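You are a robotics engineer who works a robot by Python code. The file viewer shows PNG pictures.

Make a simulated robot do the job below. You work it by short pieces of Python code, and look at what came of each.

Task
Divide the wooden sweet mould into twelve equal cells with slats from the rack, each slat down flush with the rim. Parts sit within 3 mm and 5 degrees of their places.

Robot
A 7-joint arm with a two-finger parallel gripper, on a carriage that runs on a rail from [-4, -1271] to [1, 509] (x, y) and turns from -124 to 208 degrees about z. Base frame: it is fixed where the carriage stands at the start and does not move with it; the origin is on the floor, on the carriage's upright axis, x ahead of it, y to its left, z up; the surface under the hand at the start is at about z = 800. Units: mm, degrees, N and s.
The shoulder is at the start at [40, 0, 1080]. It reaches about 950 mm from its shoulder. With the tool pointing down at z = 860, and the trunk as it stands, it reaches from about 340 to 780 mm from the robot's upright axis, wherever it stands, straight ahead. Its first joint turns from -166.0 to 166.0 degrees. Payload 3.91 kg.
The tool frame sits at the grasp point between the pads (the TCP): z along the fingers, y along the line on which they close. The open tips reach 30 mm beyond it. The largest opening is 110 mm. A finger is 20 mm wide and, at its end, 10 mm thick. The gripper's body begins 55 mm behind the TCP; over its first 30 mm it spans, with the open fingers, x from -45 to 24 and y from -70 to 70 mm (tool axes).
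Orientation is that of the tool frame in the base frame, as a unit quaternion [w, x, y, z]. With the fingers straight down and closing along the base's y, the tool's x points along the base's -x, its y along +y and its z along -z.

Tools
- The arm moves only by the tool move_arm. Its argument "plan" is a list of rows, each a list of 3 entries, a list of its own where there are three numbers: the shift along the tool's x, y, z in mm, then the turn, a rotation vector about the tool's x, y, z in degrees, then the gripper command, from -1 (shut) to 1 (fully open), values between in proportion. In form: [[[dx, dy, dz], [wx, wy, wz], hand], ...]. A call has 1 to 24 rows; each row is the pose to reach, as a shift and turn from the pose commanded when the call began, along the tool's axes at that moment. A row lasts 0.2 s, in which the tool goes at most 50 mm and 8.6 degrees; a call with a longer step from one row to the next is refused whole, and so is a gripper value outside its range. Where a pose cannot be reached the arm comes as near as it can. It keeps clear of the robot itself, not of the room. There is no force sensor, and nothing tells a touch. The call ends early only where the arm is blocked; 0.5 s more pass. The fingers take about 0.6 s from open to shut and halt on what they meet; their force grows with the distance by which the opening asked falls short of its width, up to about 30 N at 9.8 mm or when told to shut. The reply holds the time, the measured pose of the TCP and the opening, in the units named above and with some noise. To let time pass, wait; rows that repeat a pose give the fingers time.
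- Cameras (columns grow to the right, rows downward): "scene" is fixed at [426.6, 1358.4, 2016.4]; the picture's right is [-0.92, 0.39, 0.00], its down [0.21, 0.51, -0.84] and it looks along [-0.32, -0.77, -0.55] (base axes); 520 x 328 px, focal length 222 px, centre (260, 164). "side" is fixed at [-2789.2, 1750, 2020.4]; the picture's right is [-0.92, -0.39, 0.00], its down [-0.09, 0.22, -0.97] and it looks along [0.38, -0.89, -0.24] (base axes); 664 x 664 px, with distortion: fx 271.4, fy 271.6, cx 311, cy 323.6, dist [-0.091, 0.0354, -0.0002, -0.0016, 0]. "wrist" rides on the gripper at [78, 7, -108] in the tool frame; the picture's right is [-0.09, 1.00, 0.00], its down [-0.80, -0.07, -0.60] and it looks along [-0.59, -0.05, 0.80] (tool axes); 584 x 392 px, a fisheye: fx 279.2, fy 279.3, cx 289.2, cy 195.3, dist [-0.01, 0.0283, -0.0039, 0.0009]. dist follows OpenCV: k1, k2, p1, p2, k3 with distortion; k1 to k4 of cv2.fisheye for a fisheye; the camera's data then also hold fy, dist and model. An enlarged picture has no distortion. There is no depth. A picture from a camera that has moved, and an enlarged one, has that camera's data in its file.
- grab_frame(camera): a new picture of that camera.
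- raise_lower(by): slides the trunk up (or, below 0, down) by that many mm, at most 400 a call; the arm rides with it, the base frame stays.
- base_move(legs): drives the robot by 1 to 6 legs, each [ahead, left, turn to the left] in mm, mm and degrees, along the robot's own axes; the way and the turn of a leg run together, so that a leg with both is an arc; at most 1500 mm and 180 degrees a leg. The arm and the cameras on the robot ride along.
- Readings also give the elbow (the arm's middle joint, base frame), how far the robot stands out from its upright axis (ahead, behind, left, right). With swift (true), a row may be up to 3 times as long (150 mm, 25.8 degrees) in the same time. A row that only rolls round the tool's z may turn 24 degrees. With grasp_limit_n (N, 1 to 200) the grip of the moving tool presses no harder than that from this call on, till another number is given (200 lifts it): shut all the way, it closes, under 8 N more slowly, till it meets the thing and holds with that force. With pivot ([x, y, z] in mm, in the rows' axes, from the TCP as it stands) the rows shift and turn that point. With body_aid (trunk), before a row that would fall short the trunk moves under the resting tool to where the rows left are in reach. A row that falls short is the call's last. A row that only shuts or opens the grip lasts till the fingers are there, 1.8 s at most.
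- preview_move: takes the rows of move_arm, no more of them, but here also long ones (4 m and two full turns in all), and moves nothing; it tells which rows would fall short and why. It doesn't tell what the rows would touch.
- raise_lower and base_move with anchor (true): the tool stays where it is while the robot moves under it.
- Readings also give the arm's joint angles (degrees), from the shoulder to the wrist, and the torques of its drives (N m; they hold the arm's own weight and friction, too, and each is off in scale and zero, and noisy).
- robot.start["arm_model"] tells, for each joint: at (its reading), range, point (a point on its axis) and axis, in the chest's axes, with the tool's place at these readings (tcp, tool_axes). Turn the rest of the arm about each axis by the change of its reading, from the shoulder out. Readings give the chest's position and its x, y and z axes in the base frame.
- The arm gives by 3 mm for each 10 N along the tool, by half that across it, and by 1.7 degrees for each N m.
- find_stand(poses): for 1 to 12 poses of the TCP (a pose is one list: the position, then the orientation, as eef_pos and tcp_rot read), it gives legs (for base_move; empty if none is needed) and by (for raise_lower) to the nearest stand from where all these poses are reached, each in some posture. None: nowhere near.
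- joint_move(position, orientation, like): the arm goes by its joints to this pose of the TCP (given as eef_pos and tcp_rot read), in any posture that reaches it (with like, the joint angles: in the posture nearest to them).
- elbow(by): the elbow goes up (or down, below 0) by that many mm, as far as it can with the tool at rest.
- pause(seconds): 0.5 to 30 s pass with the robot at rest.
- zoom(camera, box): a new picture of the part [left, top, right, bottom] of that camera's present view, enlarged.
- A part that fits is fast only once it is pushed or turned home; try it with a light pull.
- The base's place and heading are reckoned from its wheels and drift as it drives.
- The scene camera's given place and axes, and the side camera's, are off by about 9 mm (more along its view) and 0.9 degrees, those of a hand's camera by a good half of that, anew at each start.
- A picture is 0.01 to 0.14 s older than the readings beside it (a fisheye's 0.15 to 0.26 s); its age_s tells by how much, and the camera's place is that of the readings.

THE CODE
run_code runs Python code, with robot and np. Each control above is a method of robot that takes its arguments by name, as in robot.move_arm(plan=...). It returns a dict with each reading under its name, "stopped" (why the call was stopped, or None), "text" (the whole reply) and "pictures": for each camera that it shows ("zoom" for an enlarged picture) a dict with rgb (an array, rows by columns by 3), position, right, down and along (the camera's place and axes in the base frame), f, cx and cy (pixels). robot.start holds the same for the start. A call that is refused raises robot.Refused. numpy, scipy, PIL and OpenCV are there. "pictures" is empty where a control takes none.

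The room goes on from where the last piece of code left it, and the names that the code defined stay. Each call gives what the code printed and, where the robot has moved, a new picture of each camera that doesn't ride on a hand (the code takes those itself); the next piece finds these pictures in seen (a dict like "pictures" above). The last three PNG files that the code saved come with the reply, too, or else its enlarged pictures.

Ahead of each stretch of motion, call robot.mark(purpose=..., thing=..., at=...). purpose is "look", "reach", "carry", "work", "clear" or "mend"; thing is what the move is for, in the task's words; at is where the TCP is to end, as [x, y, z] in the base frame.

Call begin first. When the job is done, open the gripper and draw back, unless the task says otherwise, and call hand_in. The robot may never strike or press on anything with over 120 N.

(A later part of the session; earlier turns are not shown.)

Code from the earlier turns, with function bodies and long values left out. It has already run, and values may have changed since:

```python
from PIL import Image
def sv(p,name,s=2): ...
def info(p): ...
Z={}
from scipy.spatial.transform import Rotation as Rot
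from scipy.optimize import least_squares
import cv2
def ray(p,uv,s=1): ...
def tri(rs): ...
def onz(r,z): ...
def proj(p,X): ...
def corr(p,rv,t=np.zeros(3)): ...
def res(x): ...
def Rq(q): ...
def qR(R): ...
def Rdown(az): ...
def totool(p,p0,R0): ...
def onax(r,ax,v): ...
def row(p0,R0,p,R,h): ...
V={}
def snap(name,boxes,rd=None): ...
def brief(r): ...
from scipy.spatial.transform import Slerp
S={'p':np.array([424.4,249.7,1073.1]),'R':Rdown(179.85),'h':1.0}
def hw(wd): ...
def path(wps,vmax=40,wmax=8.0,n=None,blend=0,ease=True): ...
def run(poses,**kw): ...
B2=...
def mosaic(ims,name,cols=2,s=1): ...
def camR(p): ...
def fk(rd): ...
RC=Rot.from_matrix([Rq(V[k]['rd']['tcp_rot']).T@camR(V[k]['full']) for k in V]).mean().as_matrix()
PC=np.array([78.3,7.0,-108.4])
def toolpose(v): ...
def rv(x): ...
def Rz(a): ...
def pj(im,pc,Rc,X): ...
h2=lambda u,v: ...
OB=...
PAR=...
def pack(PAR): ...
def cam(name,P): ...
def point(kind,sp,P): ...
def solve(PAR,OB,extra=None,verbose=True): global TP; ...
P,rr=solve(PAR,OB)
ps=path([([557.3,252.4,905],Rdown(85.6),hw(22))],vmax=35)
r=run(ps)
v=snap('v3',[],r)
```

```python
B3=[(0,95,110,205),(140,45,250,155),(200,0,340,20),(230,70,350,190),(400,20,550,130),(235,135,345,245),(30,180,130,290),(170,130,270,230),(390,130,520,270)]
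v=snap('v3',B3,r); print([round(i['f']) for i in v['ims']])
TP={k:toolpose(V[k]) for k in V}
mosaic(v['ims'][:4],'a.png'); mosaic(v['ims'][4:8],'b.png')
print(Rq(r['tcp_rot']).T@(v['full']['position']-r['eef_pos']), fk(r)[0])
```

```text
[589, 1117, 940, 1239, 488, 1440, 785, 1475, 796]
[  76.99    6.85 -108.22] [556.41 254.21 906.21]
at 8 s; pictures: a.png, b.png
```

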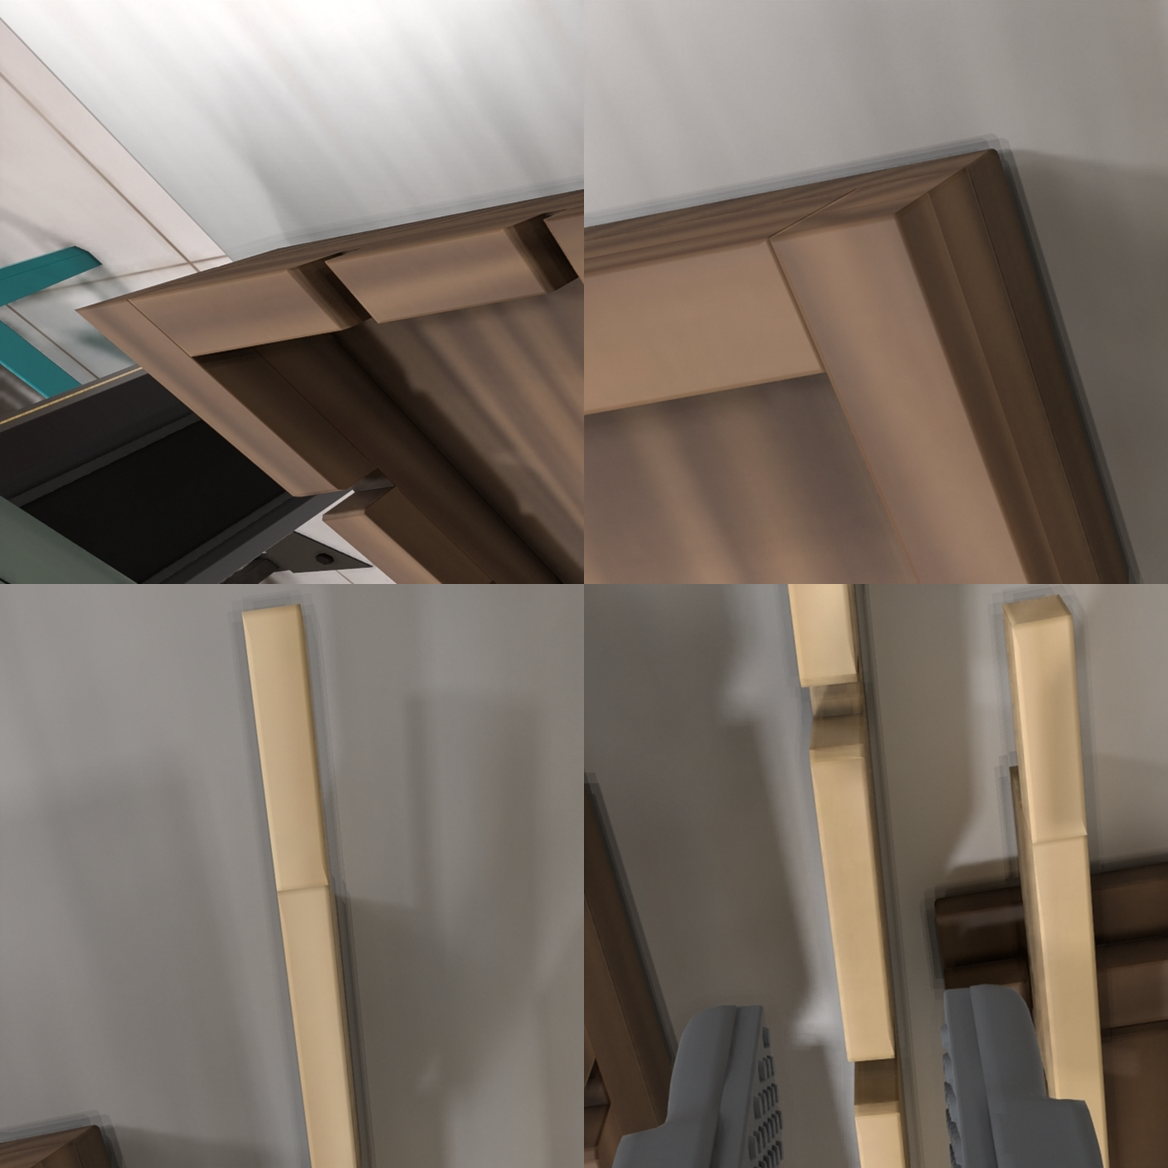

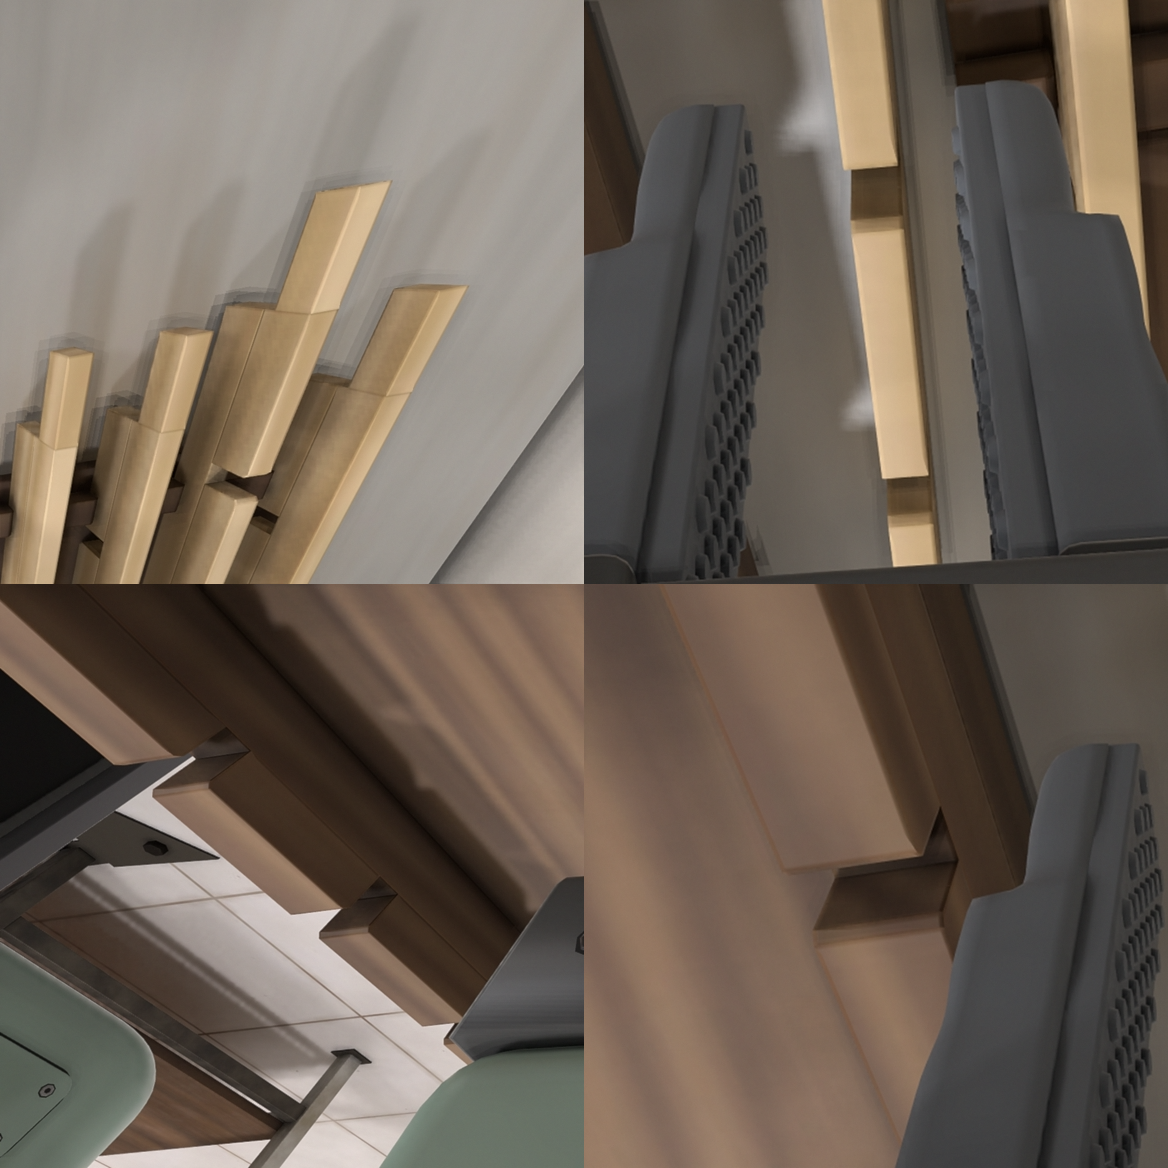

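```python
OB+=[('v3',0,'M',(-1,1,0,0),(75,308)),('v3',0,'M',(-1,1,1,1),(192,357)),('v3',0,'M',(-1,1,1,0),(126,299)),
('v3',1,'M',(1,1,0,0),(312,214)),('v3',1,'M',(1,1,1,1),(239,372)),('v3',1,'M',(1,1,1,0),(184,240)),('v3',1,'T',(1,1),(413,148)),
('v3',2,'A',(1,-1),(242,27)),('v3',2,'A',(1,1),(299,20)),
('v3',3,'B',(1,-1),(430,39)),('v3',3,'B',(1,1),(488,31)),
('v3',4,'C',(1,-1),(69,356)),('v3',4,'C',(1,1),(93,353)),('v3',4,'D',(1,-1),(187,334)),('v3',4,'D',(1,1),(212,331)),('v3',4,'E',(1,-1),(363,184)),('v3',4,'E',(1,1),(392,180)),('v3',4,'F',(1,-1),(441,289)),('v3',4,'F',(1,1),(468,286)),
('v3',5,'G',(1,-11),(161,104)),('v3',5,'G',(1,11),(371,85))]
PAR['dv3']=([0]*6,[.6]*3+[.1]*3)
P,rr=solve(PAR,OB); print(rr.fun[:2*len(OB)].reshape(-1,2).T)
def wray(vn,ii,uv,P=None):
    P=P or globals()['P']; pc,Rc=cam(vn,P); im=V[vn]['ims'][ii]
    d=Rc@np.array([(uv[0]-im['cx'])/im['f'],(uv[1]-im['cy'])/im['f'],1]); return pc,d/np.linalg.norm(d)
def toM(X): return Rz(-P['M'][2])@(X-[P['M'][0],P['M'][1],P['rim'][0]])
def toS(X,k): return Rz(-P[k][2])@(X-[P[k][0],P[k][1],P['zA'][0] if k=='A' else P['zR'][0]])
zr=P['rim'][0]
print('notches near wall',[toM(onz(wray('v1',0,u),zr)) for u in[(304,156),(331,152),(484,135),(513,131)]],[toM(onz(wray('v1',1,u),zr)) for u in[(217,68),(257,64)]])
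print('notches +y wall',[toM(onz(wray('v1',1,u),zr)) for u in[(543,285),(540,327),(535,534),(533,566)]])
print('notches -y wall',[toM(onz(wray('v1',2,u),zr)) for u in[(20,33),(37,68),(125,259),(141,290)]])
print('A slots',[toS(onz(wray('v3',3,u),P['zA'][0]),'A') for u in[(245,98),(253,174),(287,475),(294,528)]],[toS(onz(wray('v3',5,u),P['zA'][0]),'A') for u in[(286,167),(295,229),(320,477),(326,526)]])
print('A shoulder',toS(onz(wray('v3',2,(303,304)),P['zA'][0]),'A'))
print('rack corner',onz(wray('v3',3,(351,316)),P['tab'][0]+4),'tooth',onz(wray('v3',3,(360,407)),P['tab'][0]+20))
```

```text
mt [ 4.5   0.76 -5.39] +- [0.49 0.34 0.98]
mr [-0.44  0.41 -0.28] +- [0.08 0.11 0.14]
M [404.2  177.65  -0.04] +- [0.57 0.64 0.14]
rim [861.28] +- [1.14]
tab [804.68] +- [1.47]
dim [214.14 273.69  17.76] +- [0.75 0.98 0.1 ]
th [7.55] +- [0.1]
LL [297.1] +- [1.27]
LS [237.75] +- [0.91]
zA [836.33] +- [1.31]
zR [844.02] +- [1.27]
A [553.98 224.91  -3.88] +- [0.53 0.67 0.15]
B [587.82 177.11  -0.33] +- [1.18 0.7  0.49]
C [660.09 177.25   0.03] +- [0.82 0.78 0.16]
D [695.9  177.31  -0.04] +- [0.95 0.84 0.17]
E [731.71 177.4   -0.22] +- [1.7  0.96 0.5 ]
F [768.14 177.18  -0.06] +- [1.24 0.96 0.18]
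pad [ 9.62  0.6  30.13] +- [0.13 0.19 0.7 ]
dv1 [-0.27  0.42  0.53  0.06 -0.09 -0.01] +- [0.57 0.49 0.52 0.08 0.1  0.06]
dv2 [ 1.26 -0.01 -0.48  0.14  0.01 -0.01] +- [0.53 0.42 0.4  0.11 0.07 0.06]
dv0 [ 0. -0. -0. -0.  0. -0.] +- [3.  3.  3.  0.4 0.4 0.4]
dv3 [-0.44 -0.59 -0.06 -0.02  0.04  0.08] +- [0.53 0.45 0.47 0.09 0.07 0.06]
[[ 0.67 -0.2  -0.02  0.24  0.27 -0.42  0.73 -0.78 -0.51 -1.21  0.05 -0.15 -0.9   1.05  0.88 -0.22 -2.03  1.54  2.04 -1.34  0.35  0.42  0.53  0.71 -0.92 -0.23
  -0.08  0.09  0.6  -0.29  1.19 -0.69  0.42 -0.78  0.78  0.48 -1.17  0.06 -0.22  0.17 -0.97  0.76 -1.36  1.07 -0.29 -0.47 -0.02  0.11  0.51 -0.05 -0.85  1.27
  -0.49 -1.42  1.76 -0.72  1.8  -0.3  -0.48  0.95 -0.9   0.52 -0.35 -0.54 -0.1  -0.02  0.5  -1.35  0.03  0.15  1.05 -0.04 -0.67]
 [ 0.16 -0.04  0.53 -0.99  0.56 -0.84 -0.07  0.01  0.3   0.75 -0.56  1.01 -0.45  0.2  -1.2   0.05 -0.1  -0.05 -0.61  0.65 -0.12 -0.64  1.97 -1.11  1.41 -0.74
  -0.15  0.18  1.36 -0.32  0.95 -0.36  1.03 -0.37  0.25 -1.92  2.2  -0.44  0.28  0.04 -0.46 -0.72 -0.28 -0.61 -0.3  -0.02  0.49 -0.13 -0.7  -0.58 -0.01  0.87
   1.13 -1.1   0.07  0.98  0.23 -0.91 -0.21  0.45 -0.36  0.83 -1.06  0.32 -1.07  0.84 -0.72  1.62 -0.32  0.74 -1.23 -0.41  0.66]]
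notches near wall [array([-107.05,  -66.09,    0.  ]), array([-107.24,  -56.79,    0.  ]), array([-106.97,   -5.28,    0.  ]), array([-107.1 ,    4.44,    0.  ])] [array([-89.58,  56.26,   0.  ]), array([-89.48,  66.07,   0.  ])]
notches +y wall [array([-37.58, 137.02,   0.  ]), array([-27.8 , 136.51,   0.  ]), array([ 27.38, 136.68,   0.  ]), array([ 37.02, 136.32,   0.  ])]
notches -y wall [array([ -37.25, -136.69,    0.  ]), array([ -28.23, -136.55,    0.  ]), array([  27.37, -137.19,    0.  ]), array([  37.63, -136.75,    0.  ])]
A slots [array([ 0.16, 66.3 ,  0.  ]), array([ 0.08, 55.64,  0.  ]), array([0.07, 4.67, 0.  ]), array([ 0.24, -6.11,  0.  ])] [array([-0.01,  4.72,  0.  ]), array([ 0.28, -6.14,  0.  ]), array([ -0.21, -56.79,   0.  ]), array([ -0.14, -68.49,   0.  ])]
A shoulder [  0.11 118.55   0.  ]
rack corner [568.71 244.44 808.68] tooth [568.17 234.28 824.68]
at 8 s; pictures: none, as the robot has not moved
```

```python
def ortho(vn,O,ex,ey,xr,yr,res=0.25,idxs=None,camp=None):
    """picture of the plane O+x*ex+y*ey; columns x, rows y"""
    xs=np.arange(xr[0],xr[1]+1e-6,res); ys=np.arange(yr[0],yr[1]+1e-6,res)
    X=O+xs[None,:,None]*ex+ys[:,None,None]*ey
    pc,Rc=camp or cam(vn,P); out=np.zeros((len(ys),len(xs),3),np.uint8)
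    ims=V[vn]['ims'] if idxs is None else [V[vn]['ims'][i] for i in idxs]
    for im in sorted(ims,key=lambda i:i['f']):
        uv=pj(im,pc,Rc,X.reshape(-1,3)).reshape(len(ys),len(xs),2).astype(np.float32)
        ok=(uv>=1).all(2)&(uv<=582).all(2)&(((X-pc)@Rc[:,2])>0)
        w_=cv2.remap(im['rgb'],uv[...,0],uv[...,1],cv2.INTER_CUBIC); out[ok]=w_[ok]
    return out,xs,ys
def grid(o,xs,ys,step=10,col=(0,255,255)):
    o=o.copy(); res=xs[1]-xs[0]
    for x in np.arange(np.ceil(xs[0]/step)*step,xs[-1],step):
        c=int(round((x-xs[0])/res)); o[::6,c]=col; cv2.putText(o,str(int(x)),(c+2,12),0,0.38,(255,255,0),1)
    for y in np.arange(np.ceil(ys[0]/step)*step,ys[-1],step):
        c=int(round((y-ys[0])/res)); o[c,::6]=col; cv2.putText(o,str(int(y)),(2,c-2),0,0.38,(255,255,0),1)
    return o
def Mframe():
    R=Rz(P['M'][2]); return np.array([P['M'][0],P['M'][1],P['rim'][0]]),R[:,0],R[:,1]
O,ex,ey=Mframe()
o,xs,ys=ortho('v1',O,ex,ey,(-120,120),(-150,150),0.25); Image.fromarray(grid(o,xs,ys)).save('a.png')
rows_=[]
for k,vn in(('B','v1'),('C','v2'),('D','v2'),('E','v2'),('F','v2'),('A','v1')):
    R=Rz(P[k][2]); O=np.array([P[k][0],P[k][1],P['zA'][0] if k=='A' else P['zR'][0]])-R[:,0]*3.9
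    o,xs,ys=ortho(vn,O,R[:,1],np.array([0,0,-1.]),(-155,155),(-8,40),0.22); rows_.append(grid(o,xs,ys))
Image.fromarray(np.vstack(rows_)).save('b.png')
```

```text
at 8 s; pictures: a.png, b.png
```

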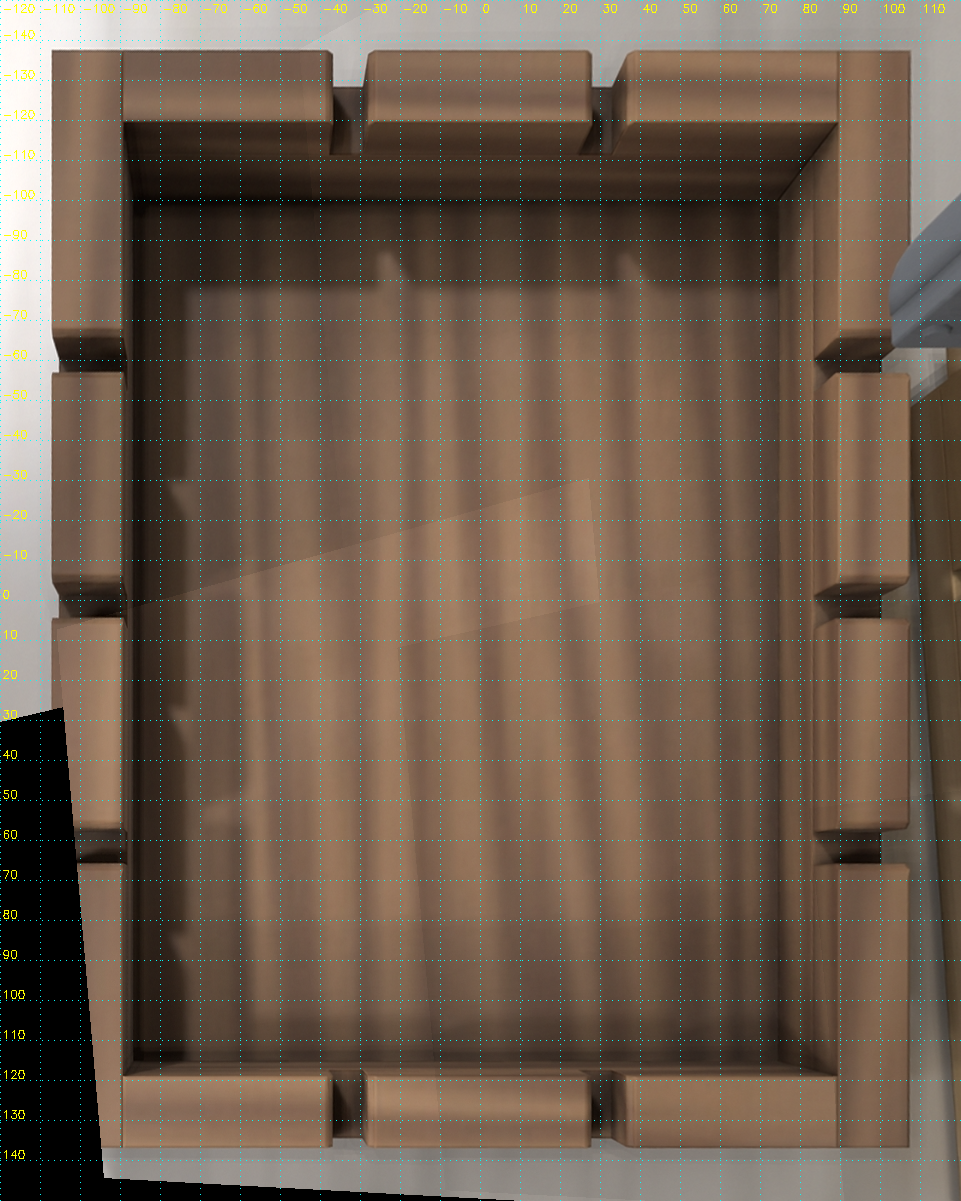

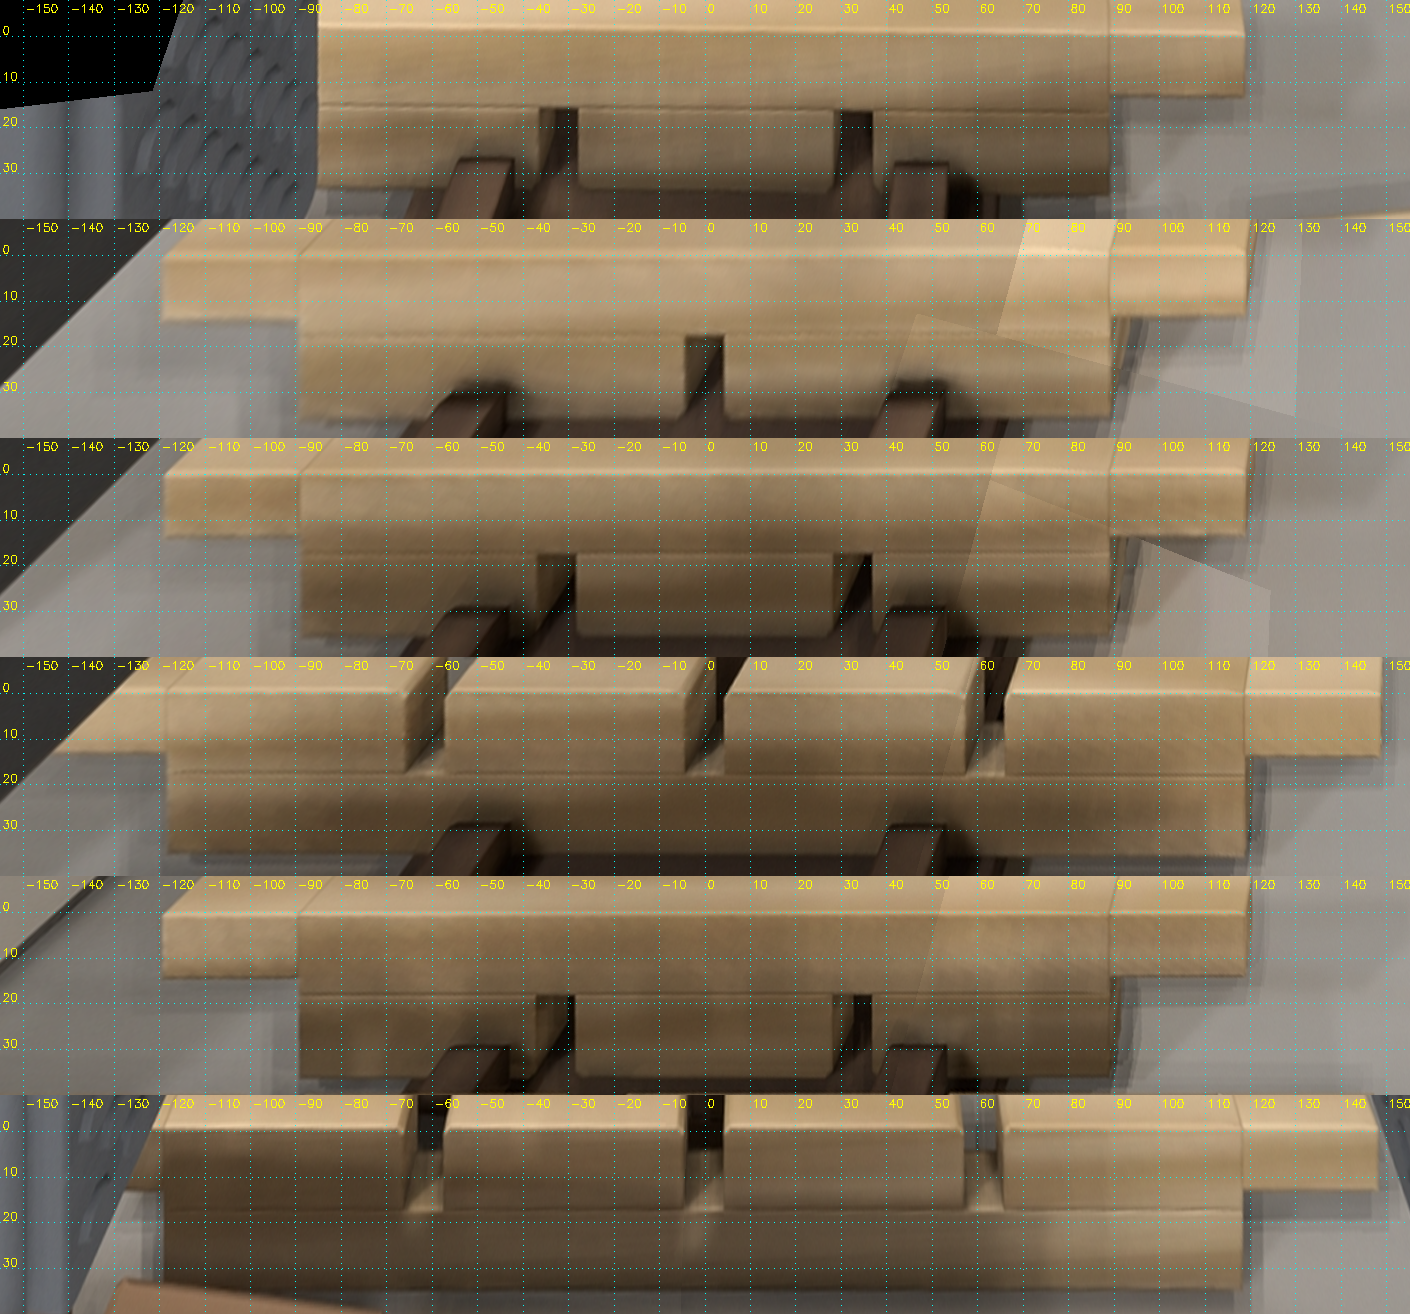

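```python
def estpose(vn):
    p,R=TP[vn]; d=P.get('d'+vn,np.zeros(6)); return p+d[:3],rv(d[3:])@R
fl=V['v3']['ims'][5]; pcT,RcT=PC+P['mt'],rv(P['mr'])@RC
def tray(vn,ii,uv):
    im=V[vn]['ims'][ii]; d=rv(P['mr'])@RC@np.array([(uv[0]-im['cx'])/im['f'],(uv[1]-im['cy'])/im['f'],1]); return PC+P['mt'],d/np.linalg.norm(d)
print('finger outline',[onax(tray('v3',5,u),0,10) for u in[(371,85),(468,110),(492,212),(534,215),(566,350)]])
S['p'],S['R']=estpose('v3'); print(S['p'],np.degrees(Rot.from_matrix(S['R']@Rdown(85.6).T).as_rotvec()))
RA=Rdown(90+P['A'][2]); gA=np.array([P['A'][0],P['A'][1],P['zA'][0]+11.5])+30.7*RA[:,0]; print(gA)
robot.mark(purpose='reach',thing='first long slat',at=[float(x) for x in gA])
ps=[(gA+[0,0,dz],RA,hw(17)) for dz in (45,24,8,0)]+[(gA,RA,-1)]
r=run(ps)
v=snap('v4',[(200,0,340,20),(225,60,345,180),(235,135,345,245)],r); sv(v['full'],'a.png',2); mosaic(v['ims'],'b.png',3)
```

```text
finger outline [array([10.  , 11.79, 29.74]), array([10.  , 21.64, 22.24]), array([10.  , 21.7 ,  1.77]), array([10.  , 25.48,  0.71]), array([ 10.  ,  25.08, -20.12])]
[556.47 252.62 907.01] [-0.07  0.1  -0.3 ]
[556.06 255.54 847.83]
t 10.0 stopped None pos [557.8, 255.3, 847.3] err [ 1.74 -0.24 -0.53] rot err [-0.08  0.08  0.07] width 7.2 
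 q [-17.3, 44.3, -9.6, 101.6, 11.8, 35.1, 94.3] tau [2.05, -20.4, -1.47, -3.88, 0.11, 0.07, 0.14] chest [-0.3, 166.7, 1079.7]
at 10 s; pictures: scene, side, a.png, b.png
```

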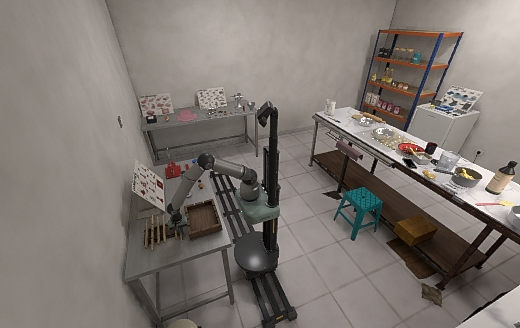

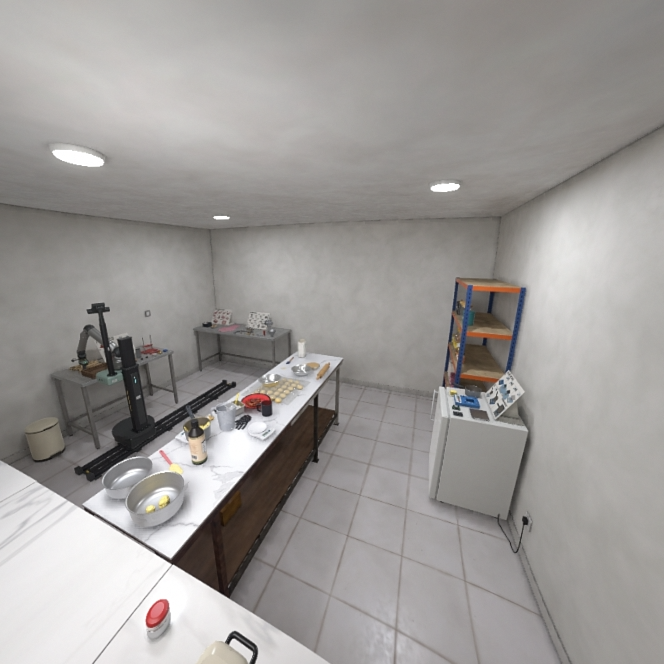

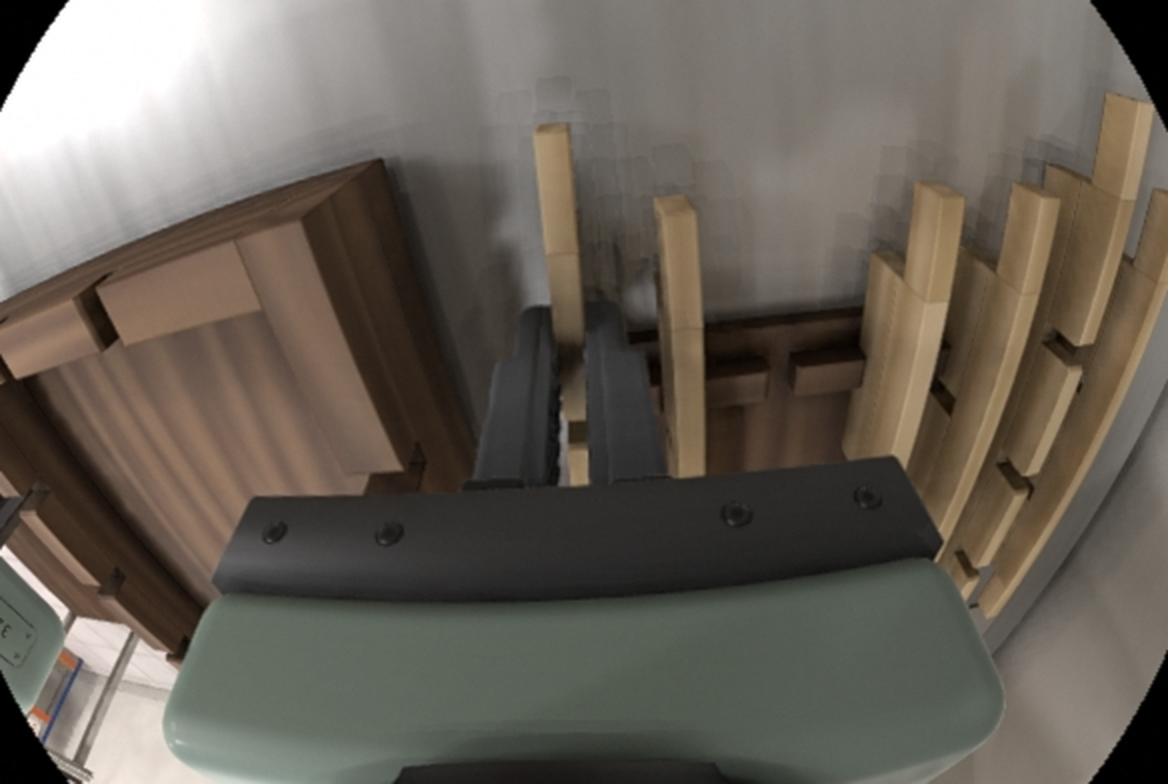

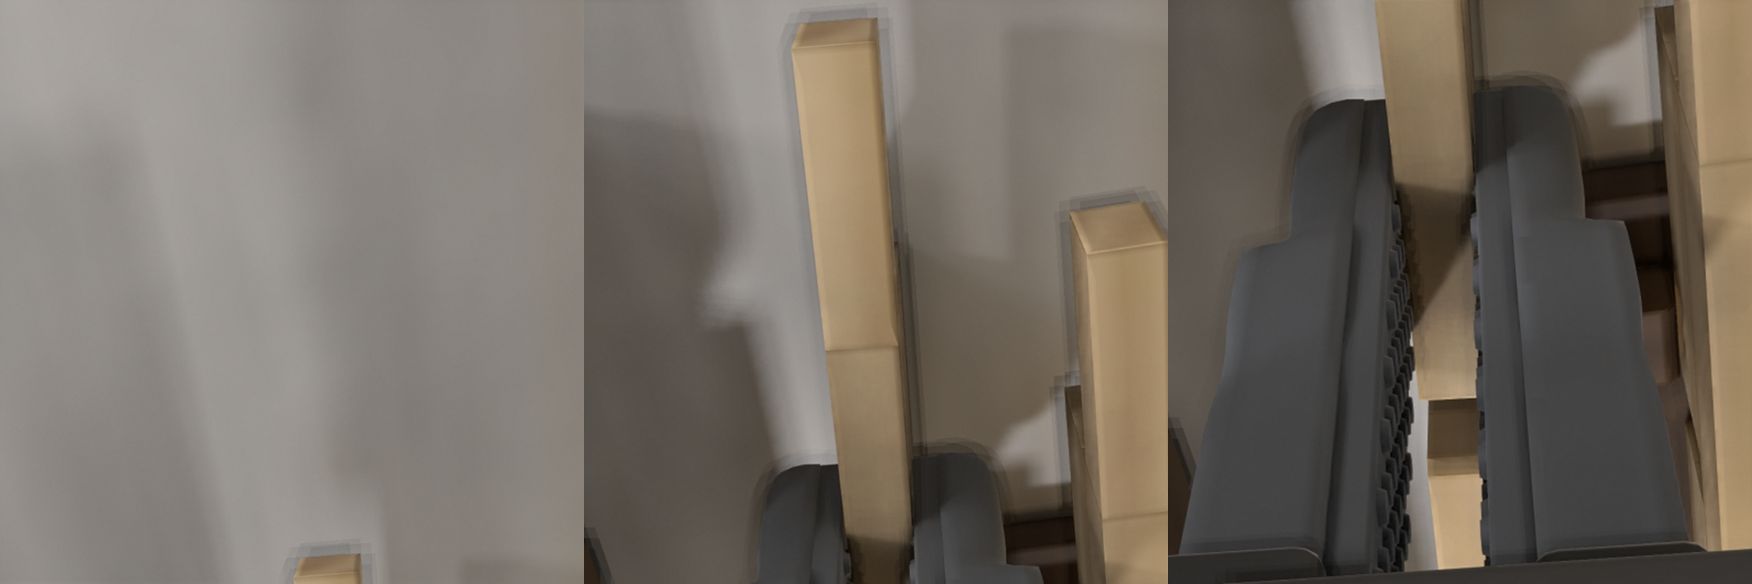

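```python
Z['s_rack2']=robot.zoom(camera='scene',box=[138,200,228,256])['pictures']['zoom']; sv(Z['s_rack2'],'a.png',2.5)
Z['side2']=robot.zoom(camera='side',box=[65,350,120,385])['pictures']['zoom']; sv(Z['side2'],'b.png',1.6)
TP={k:toolpose(V[k]) for k in V}
for u in[(208,50),(294,43),(243,350),(312,346)]: print(onax(tray('v4',1,u),2,11.5))
for u in[(252,400),(308,398),(264,475),(310,472)]: print(onax(tray('v4',2,u),2,11.5))
print('B end',onz(wray('v4',1,(503,252)),844),point('B',(1,-1),P))
```

```text
[62.37 -3.06 11.5 ]
[62.28  5.04 11.5 ]
[32.76 -3.25 11.5 ]
[32.57  4.24 11.5 ]
[-18.54  -3.94  11.5 ]
[-18.81   2.33  11.5 ]
[-29.87  -3.64  11.5 ]
[-29.88   1.73  11.5 ]
B end [584.21 296.92 844.  ] [584.73 296.   844.02]
at 10 s; pictures: a.png, b.png
```

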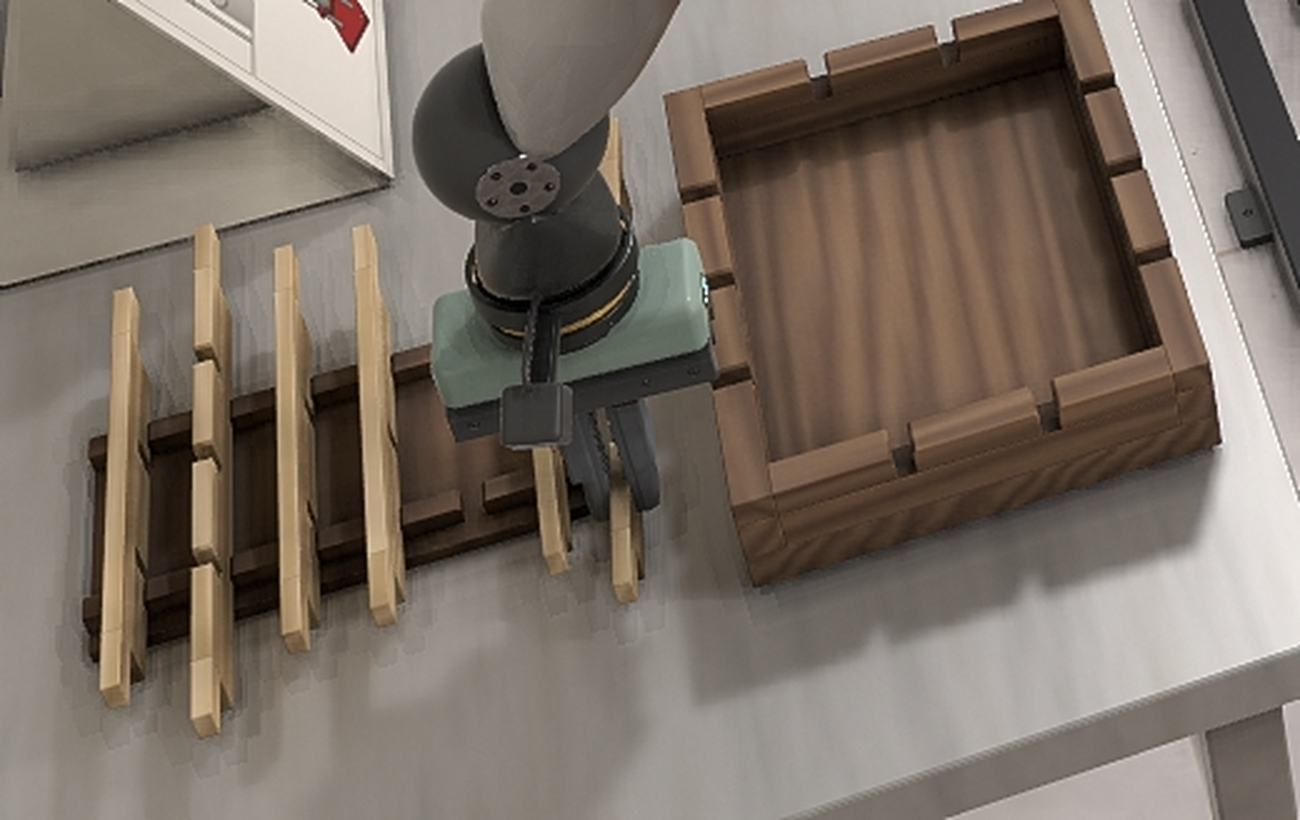

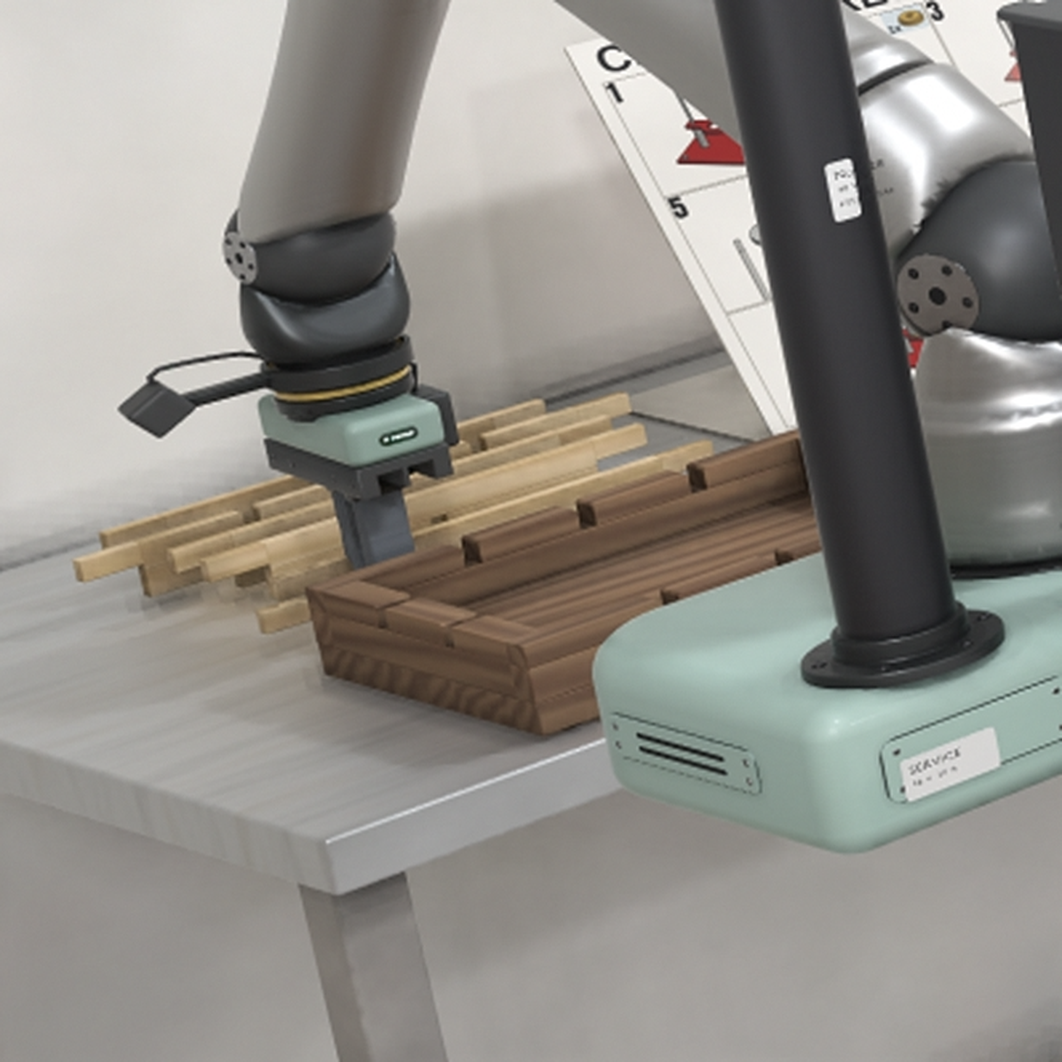

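```python
g2=S['p']+S['R']@np.array([-55.5,0,0])
robot.mark(purpose='mend',thing='first long slat',at=[float(x) for x in g2])
p_=S['p'].copy(); R_=S['R'].copy(); d=g2-p_
ps=[(p_,R_,hw(17)),(p_+0.15*d+[0,0,7],R_,hw(17)),(p_+0.55*d+[0,0,9],R_,hw(17)),(p_+0.95*d+[0,0,7],R_,hw(17)),(g2,R_,hw(17)),(g2,R_,-1)]
r=run(ps)
BH=[(200,0,340,20),(215,0,335,120),(225,70,345,190),(235,135,345,245)]
v=snap('v5',BH,r); sv(v['full'],'a.png',2); mosaic(v['ims'],'b.png',2)
```

```text
t 12.1 stopped None pos [553.8, 200.3, 845.8] err [ 1.49  0.13 -2.03] rot err [0.08 0.08 0.07] width 7.3 
 q [-11.3, 43.5, -9.4, 103.9, 11.8, 33.6, 88.1] tau [1.99, -21.3, -1.7, -4.5, 0.07, 0.06, 0.22] chest [-0.2, 166.7, 1079.7]
at 12 s; pictures: scene, side, a.png, b.png
```

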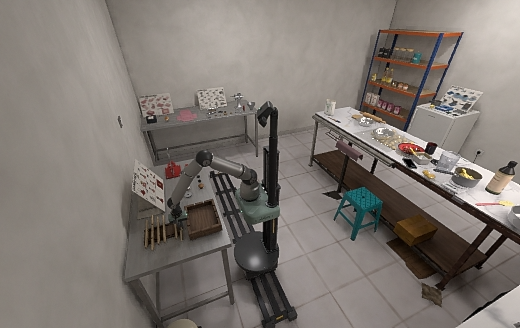

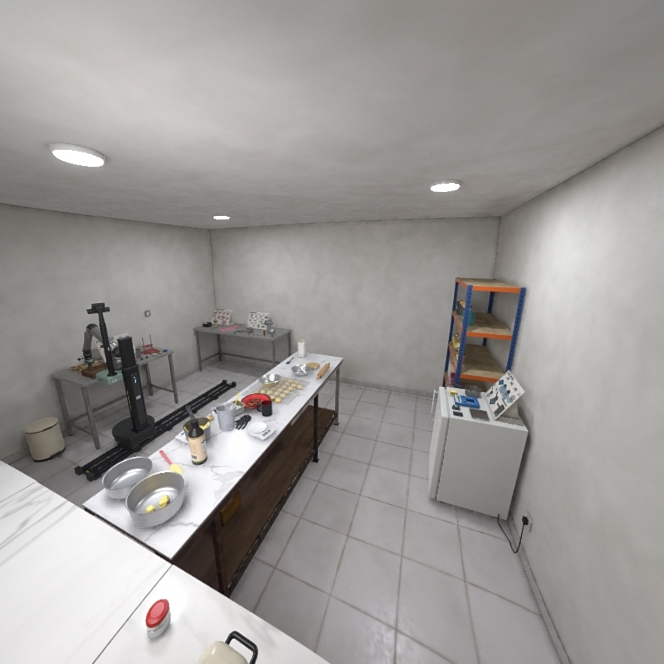

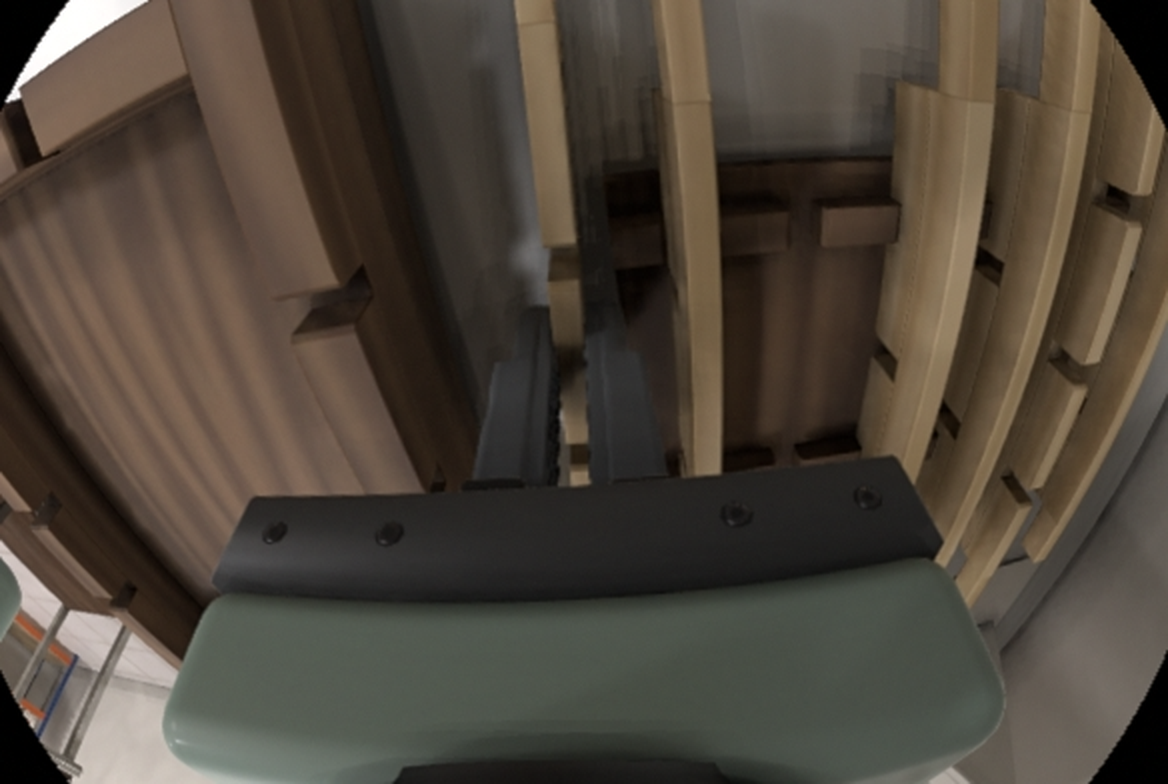

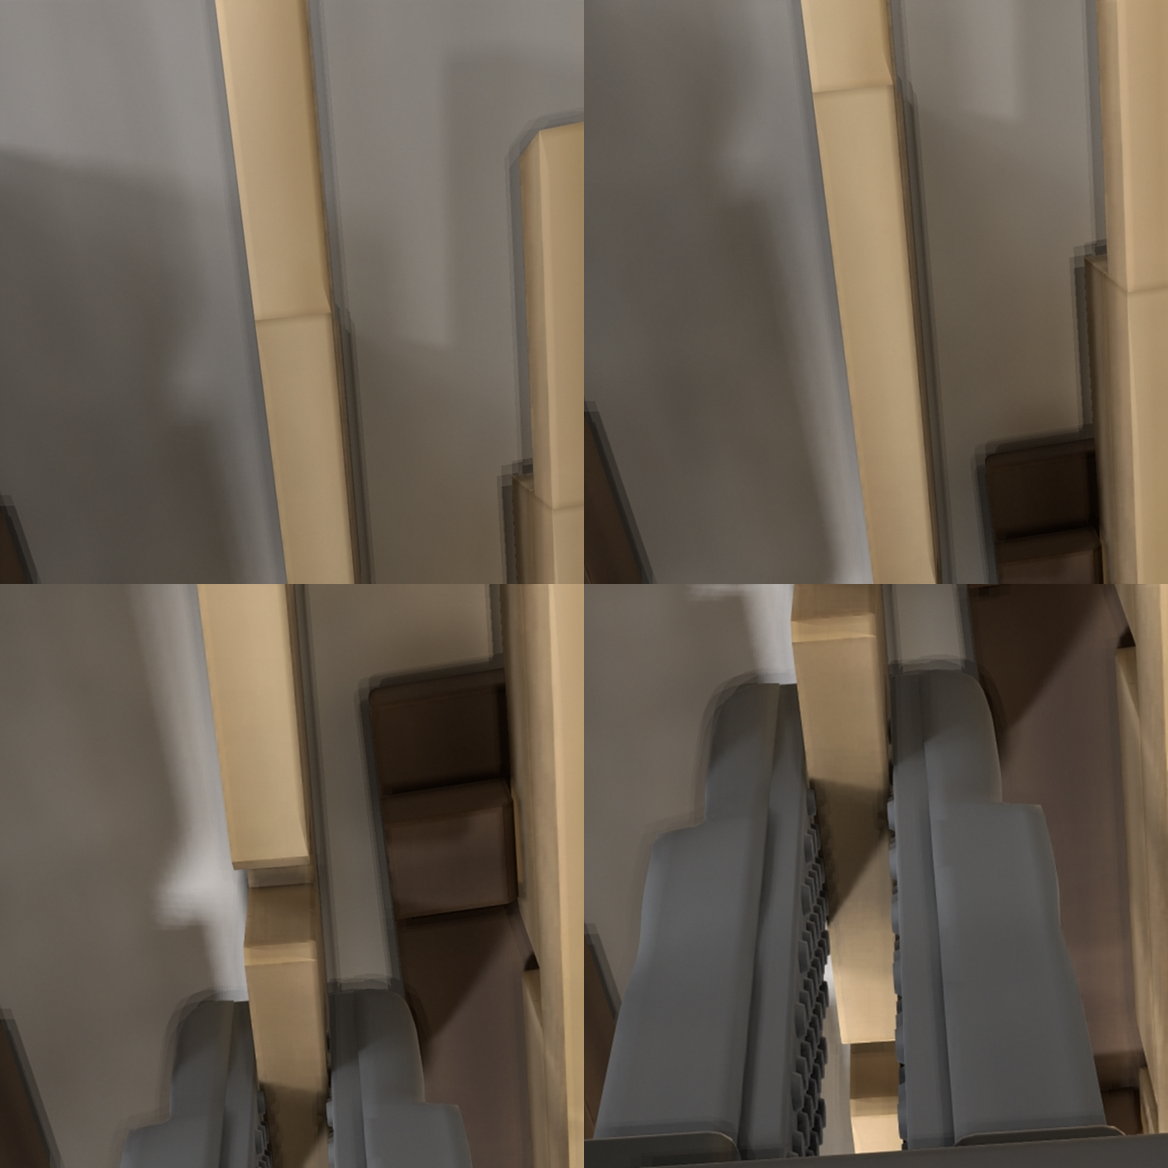

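```python
RL=Rdown(90+P['M'][2])
tg=np.array([404.2-32.4,177.65+30.0,861.3+35+10+10])
robot.mark(purpose='carry',thing='first long slat',at=[371.8,207.7,872])
p_=S['p'].copy(); R_=S['R'].copy()
ps=[(p_+[0,0,12],R_,-1),(p_+[0,0,42],R_,-1),(p_+[-4,0,72],R_,-1)]
a=p_+[-4,0,72]
for f,dz in((.13,12),(.34,16),(.56,16),(.78,13),(.94,6),(1,0)):
    q=a+(tg-a)*f+[0,0,dz]; ps.append((q,Slerp([0,1],Rot.from_matrix([R_,RL]))(min(1,f*1.2)).as_matrix(),-1))
r=run(ps)
v=snap('v6',BH,r); sv(v['full'],'a.png',2); mosaic(v['ims'],'b.png',2)
```

```text
t 14.3 stopped None pos [374.5, 207.9, 912.5] err [ 2.7   0.25 -3.8 ] rot err [ 0.16 -0.   -0.29] width 7.3 
 q [-18.0, 18.2, -11.7, 137.6, 9.1, 24.7, 88.6] tau [2.63, -13.11, -0.91, -3.93, 0.15, 0.08, 0.14] chest [-0.3, 166.7, 1079.7]
at 14 s; pictures: scene, side, a.png, b.png
```

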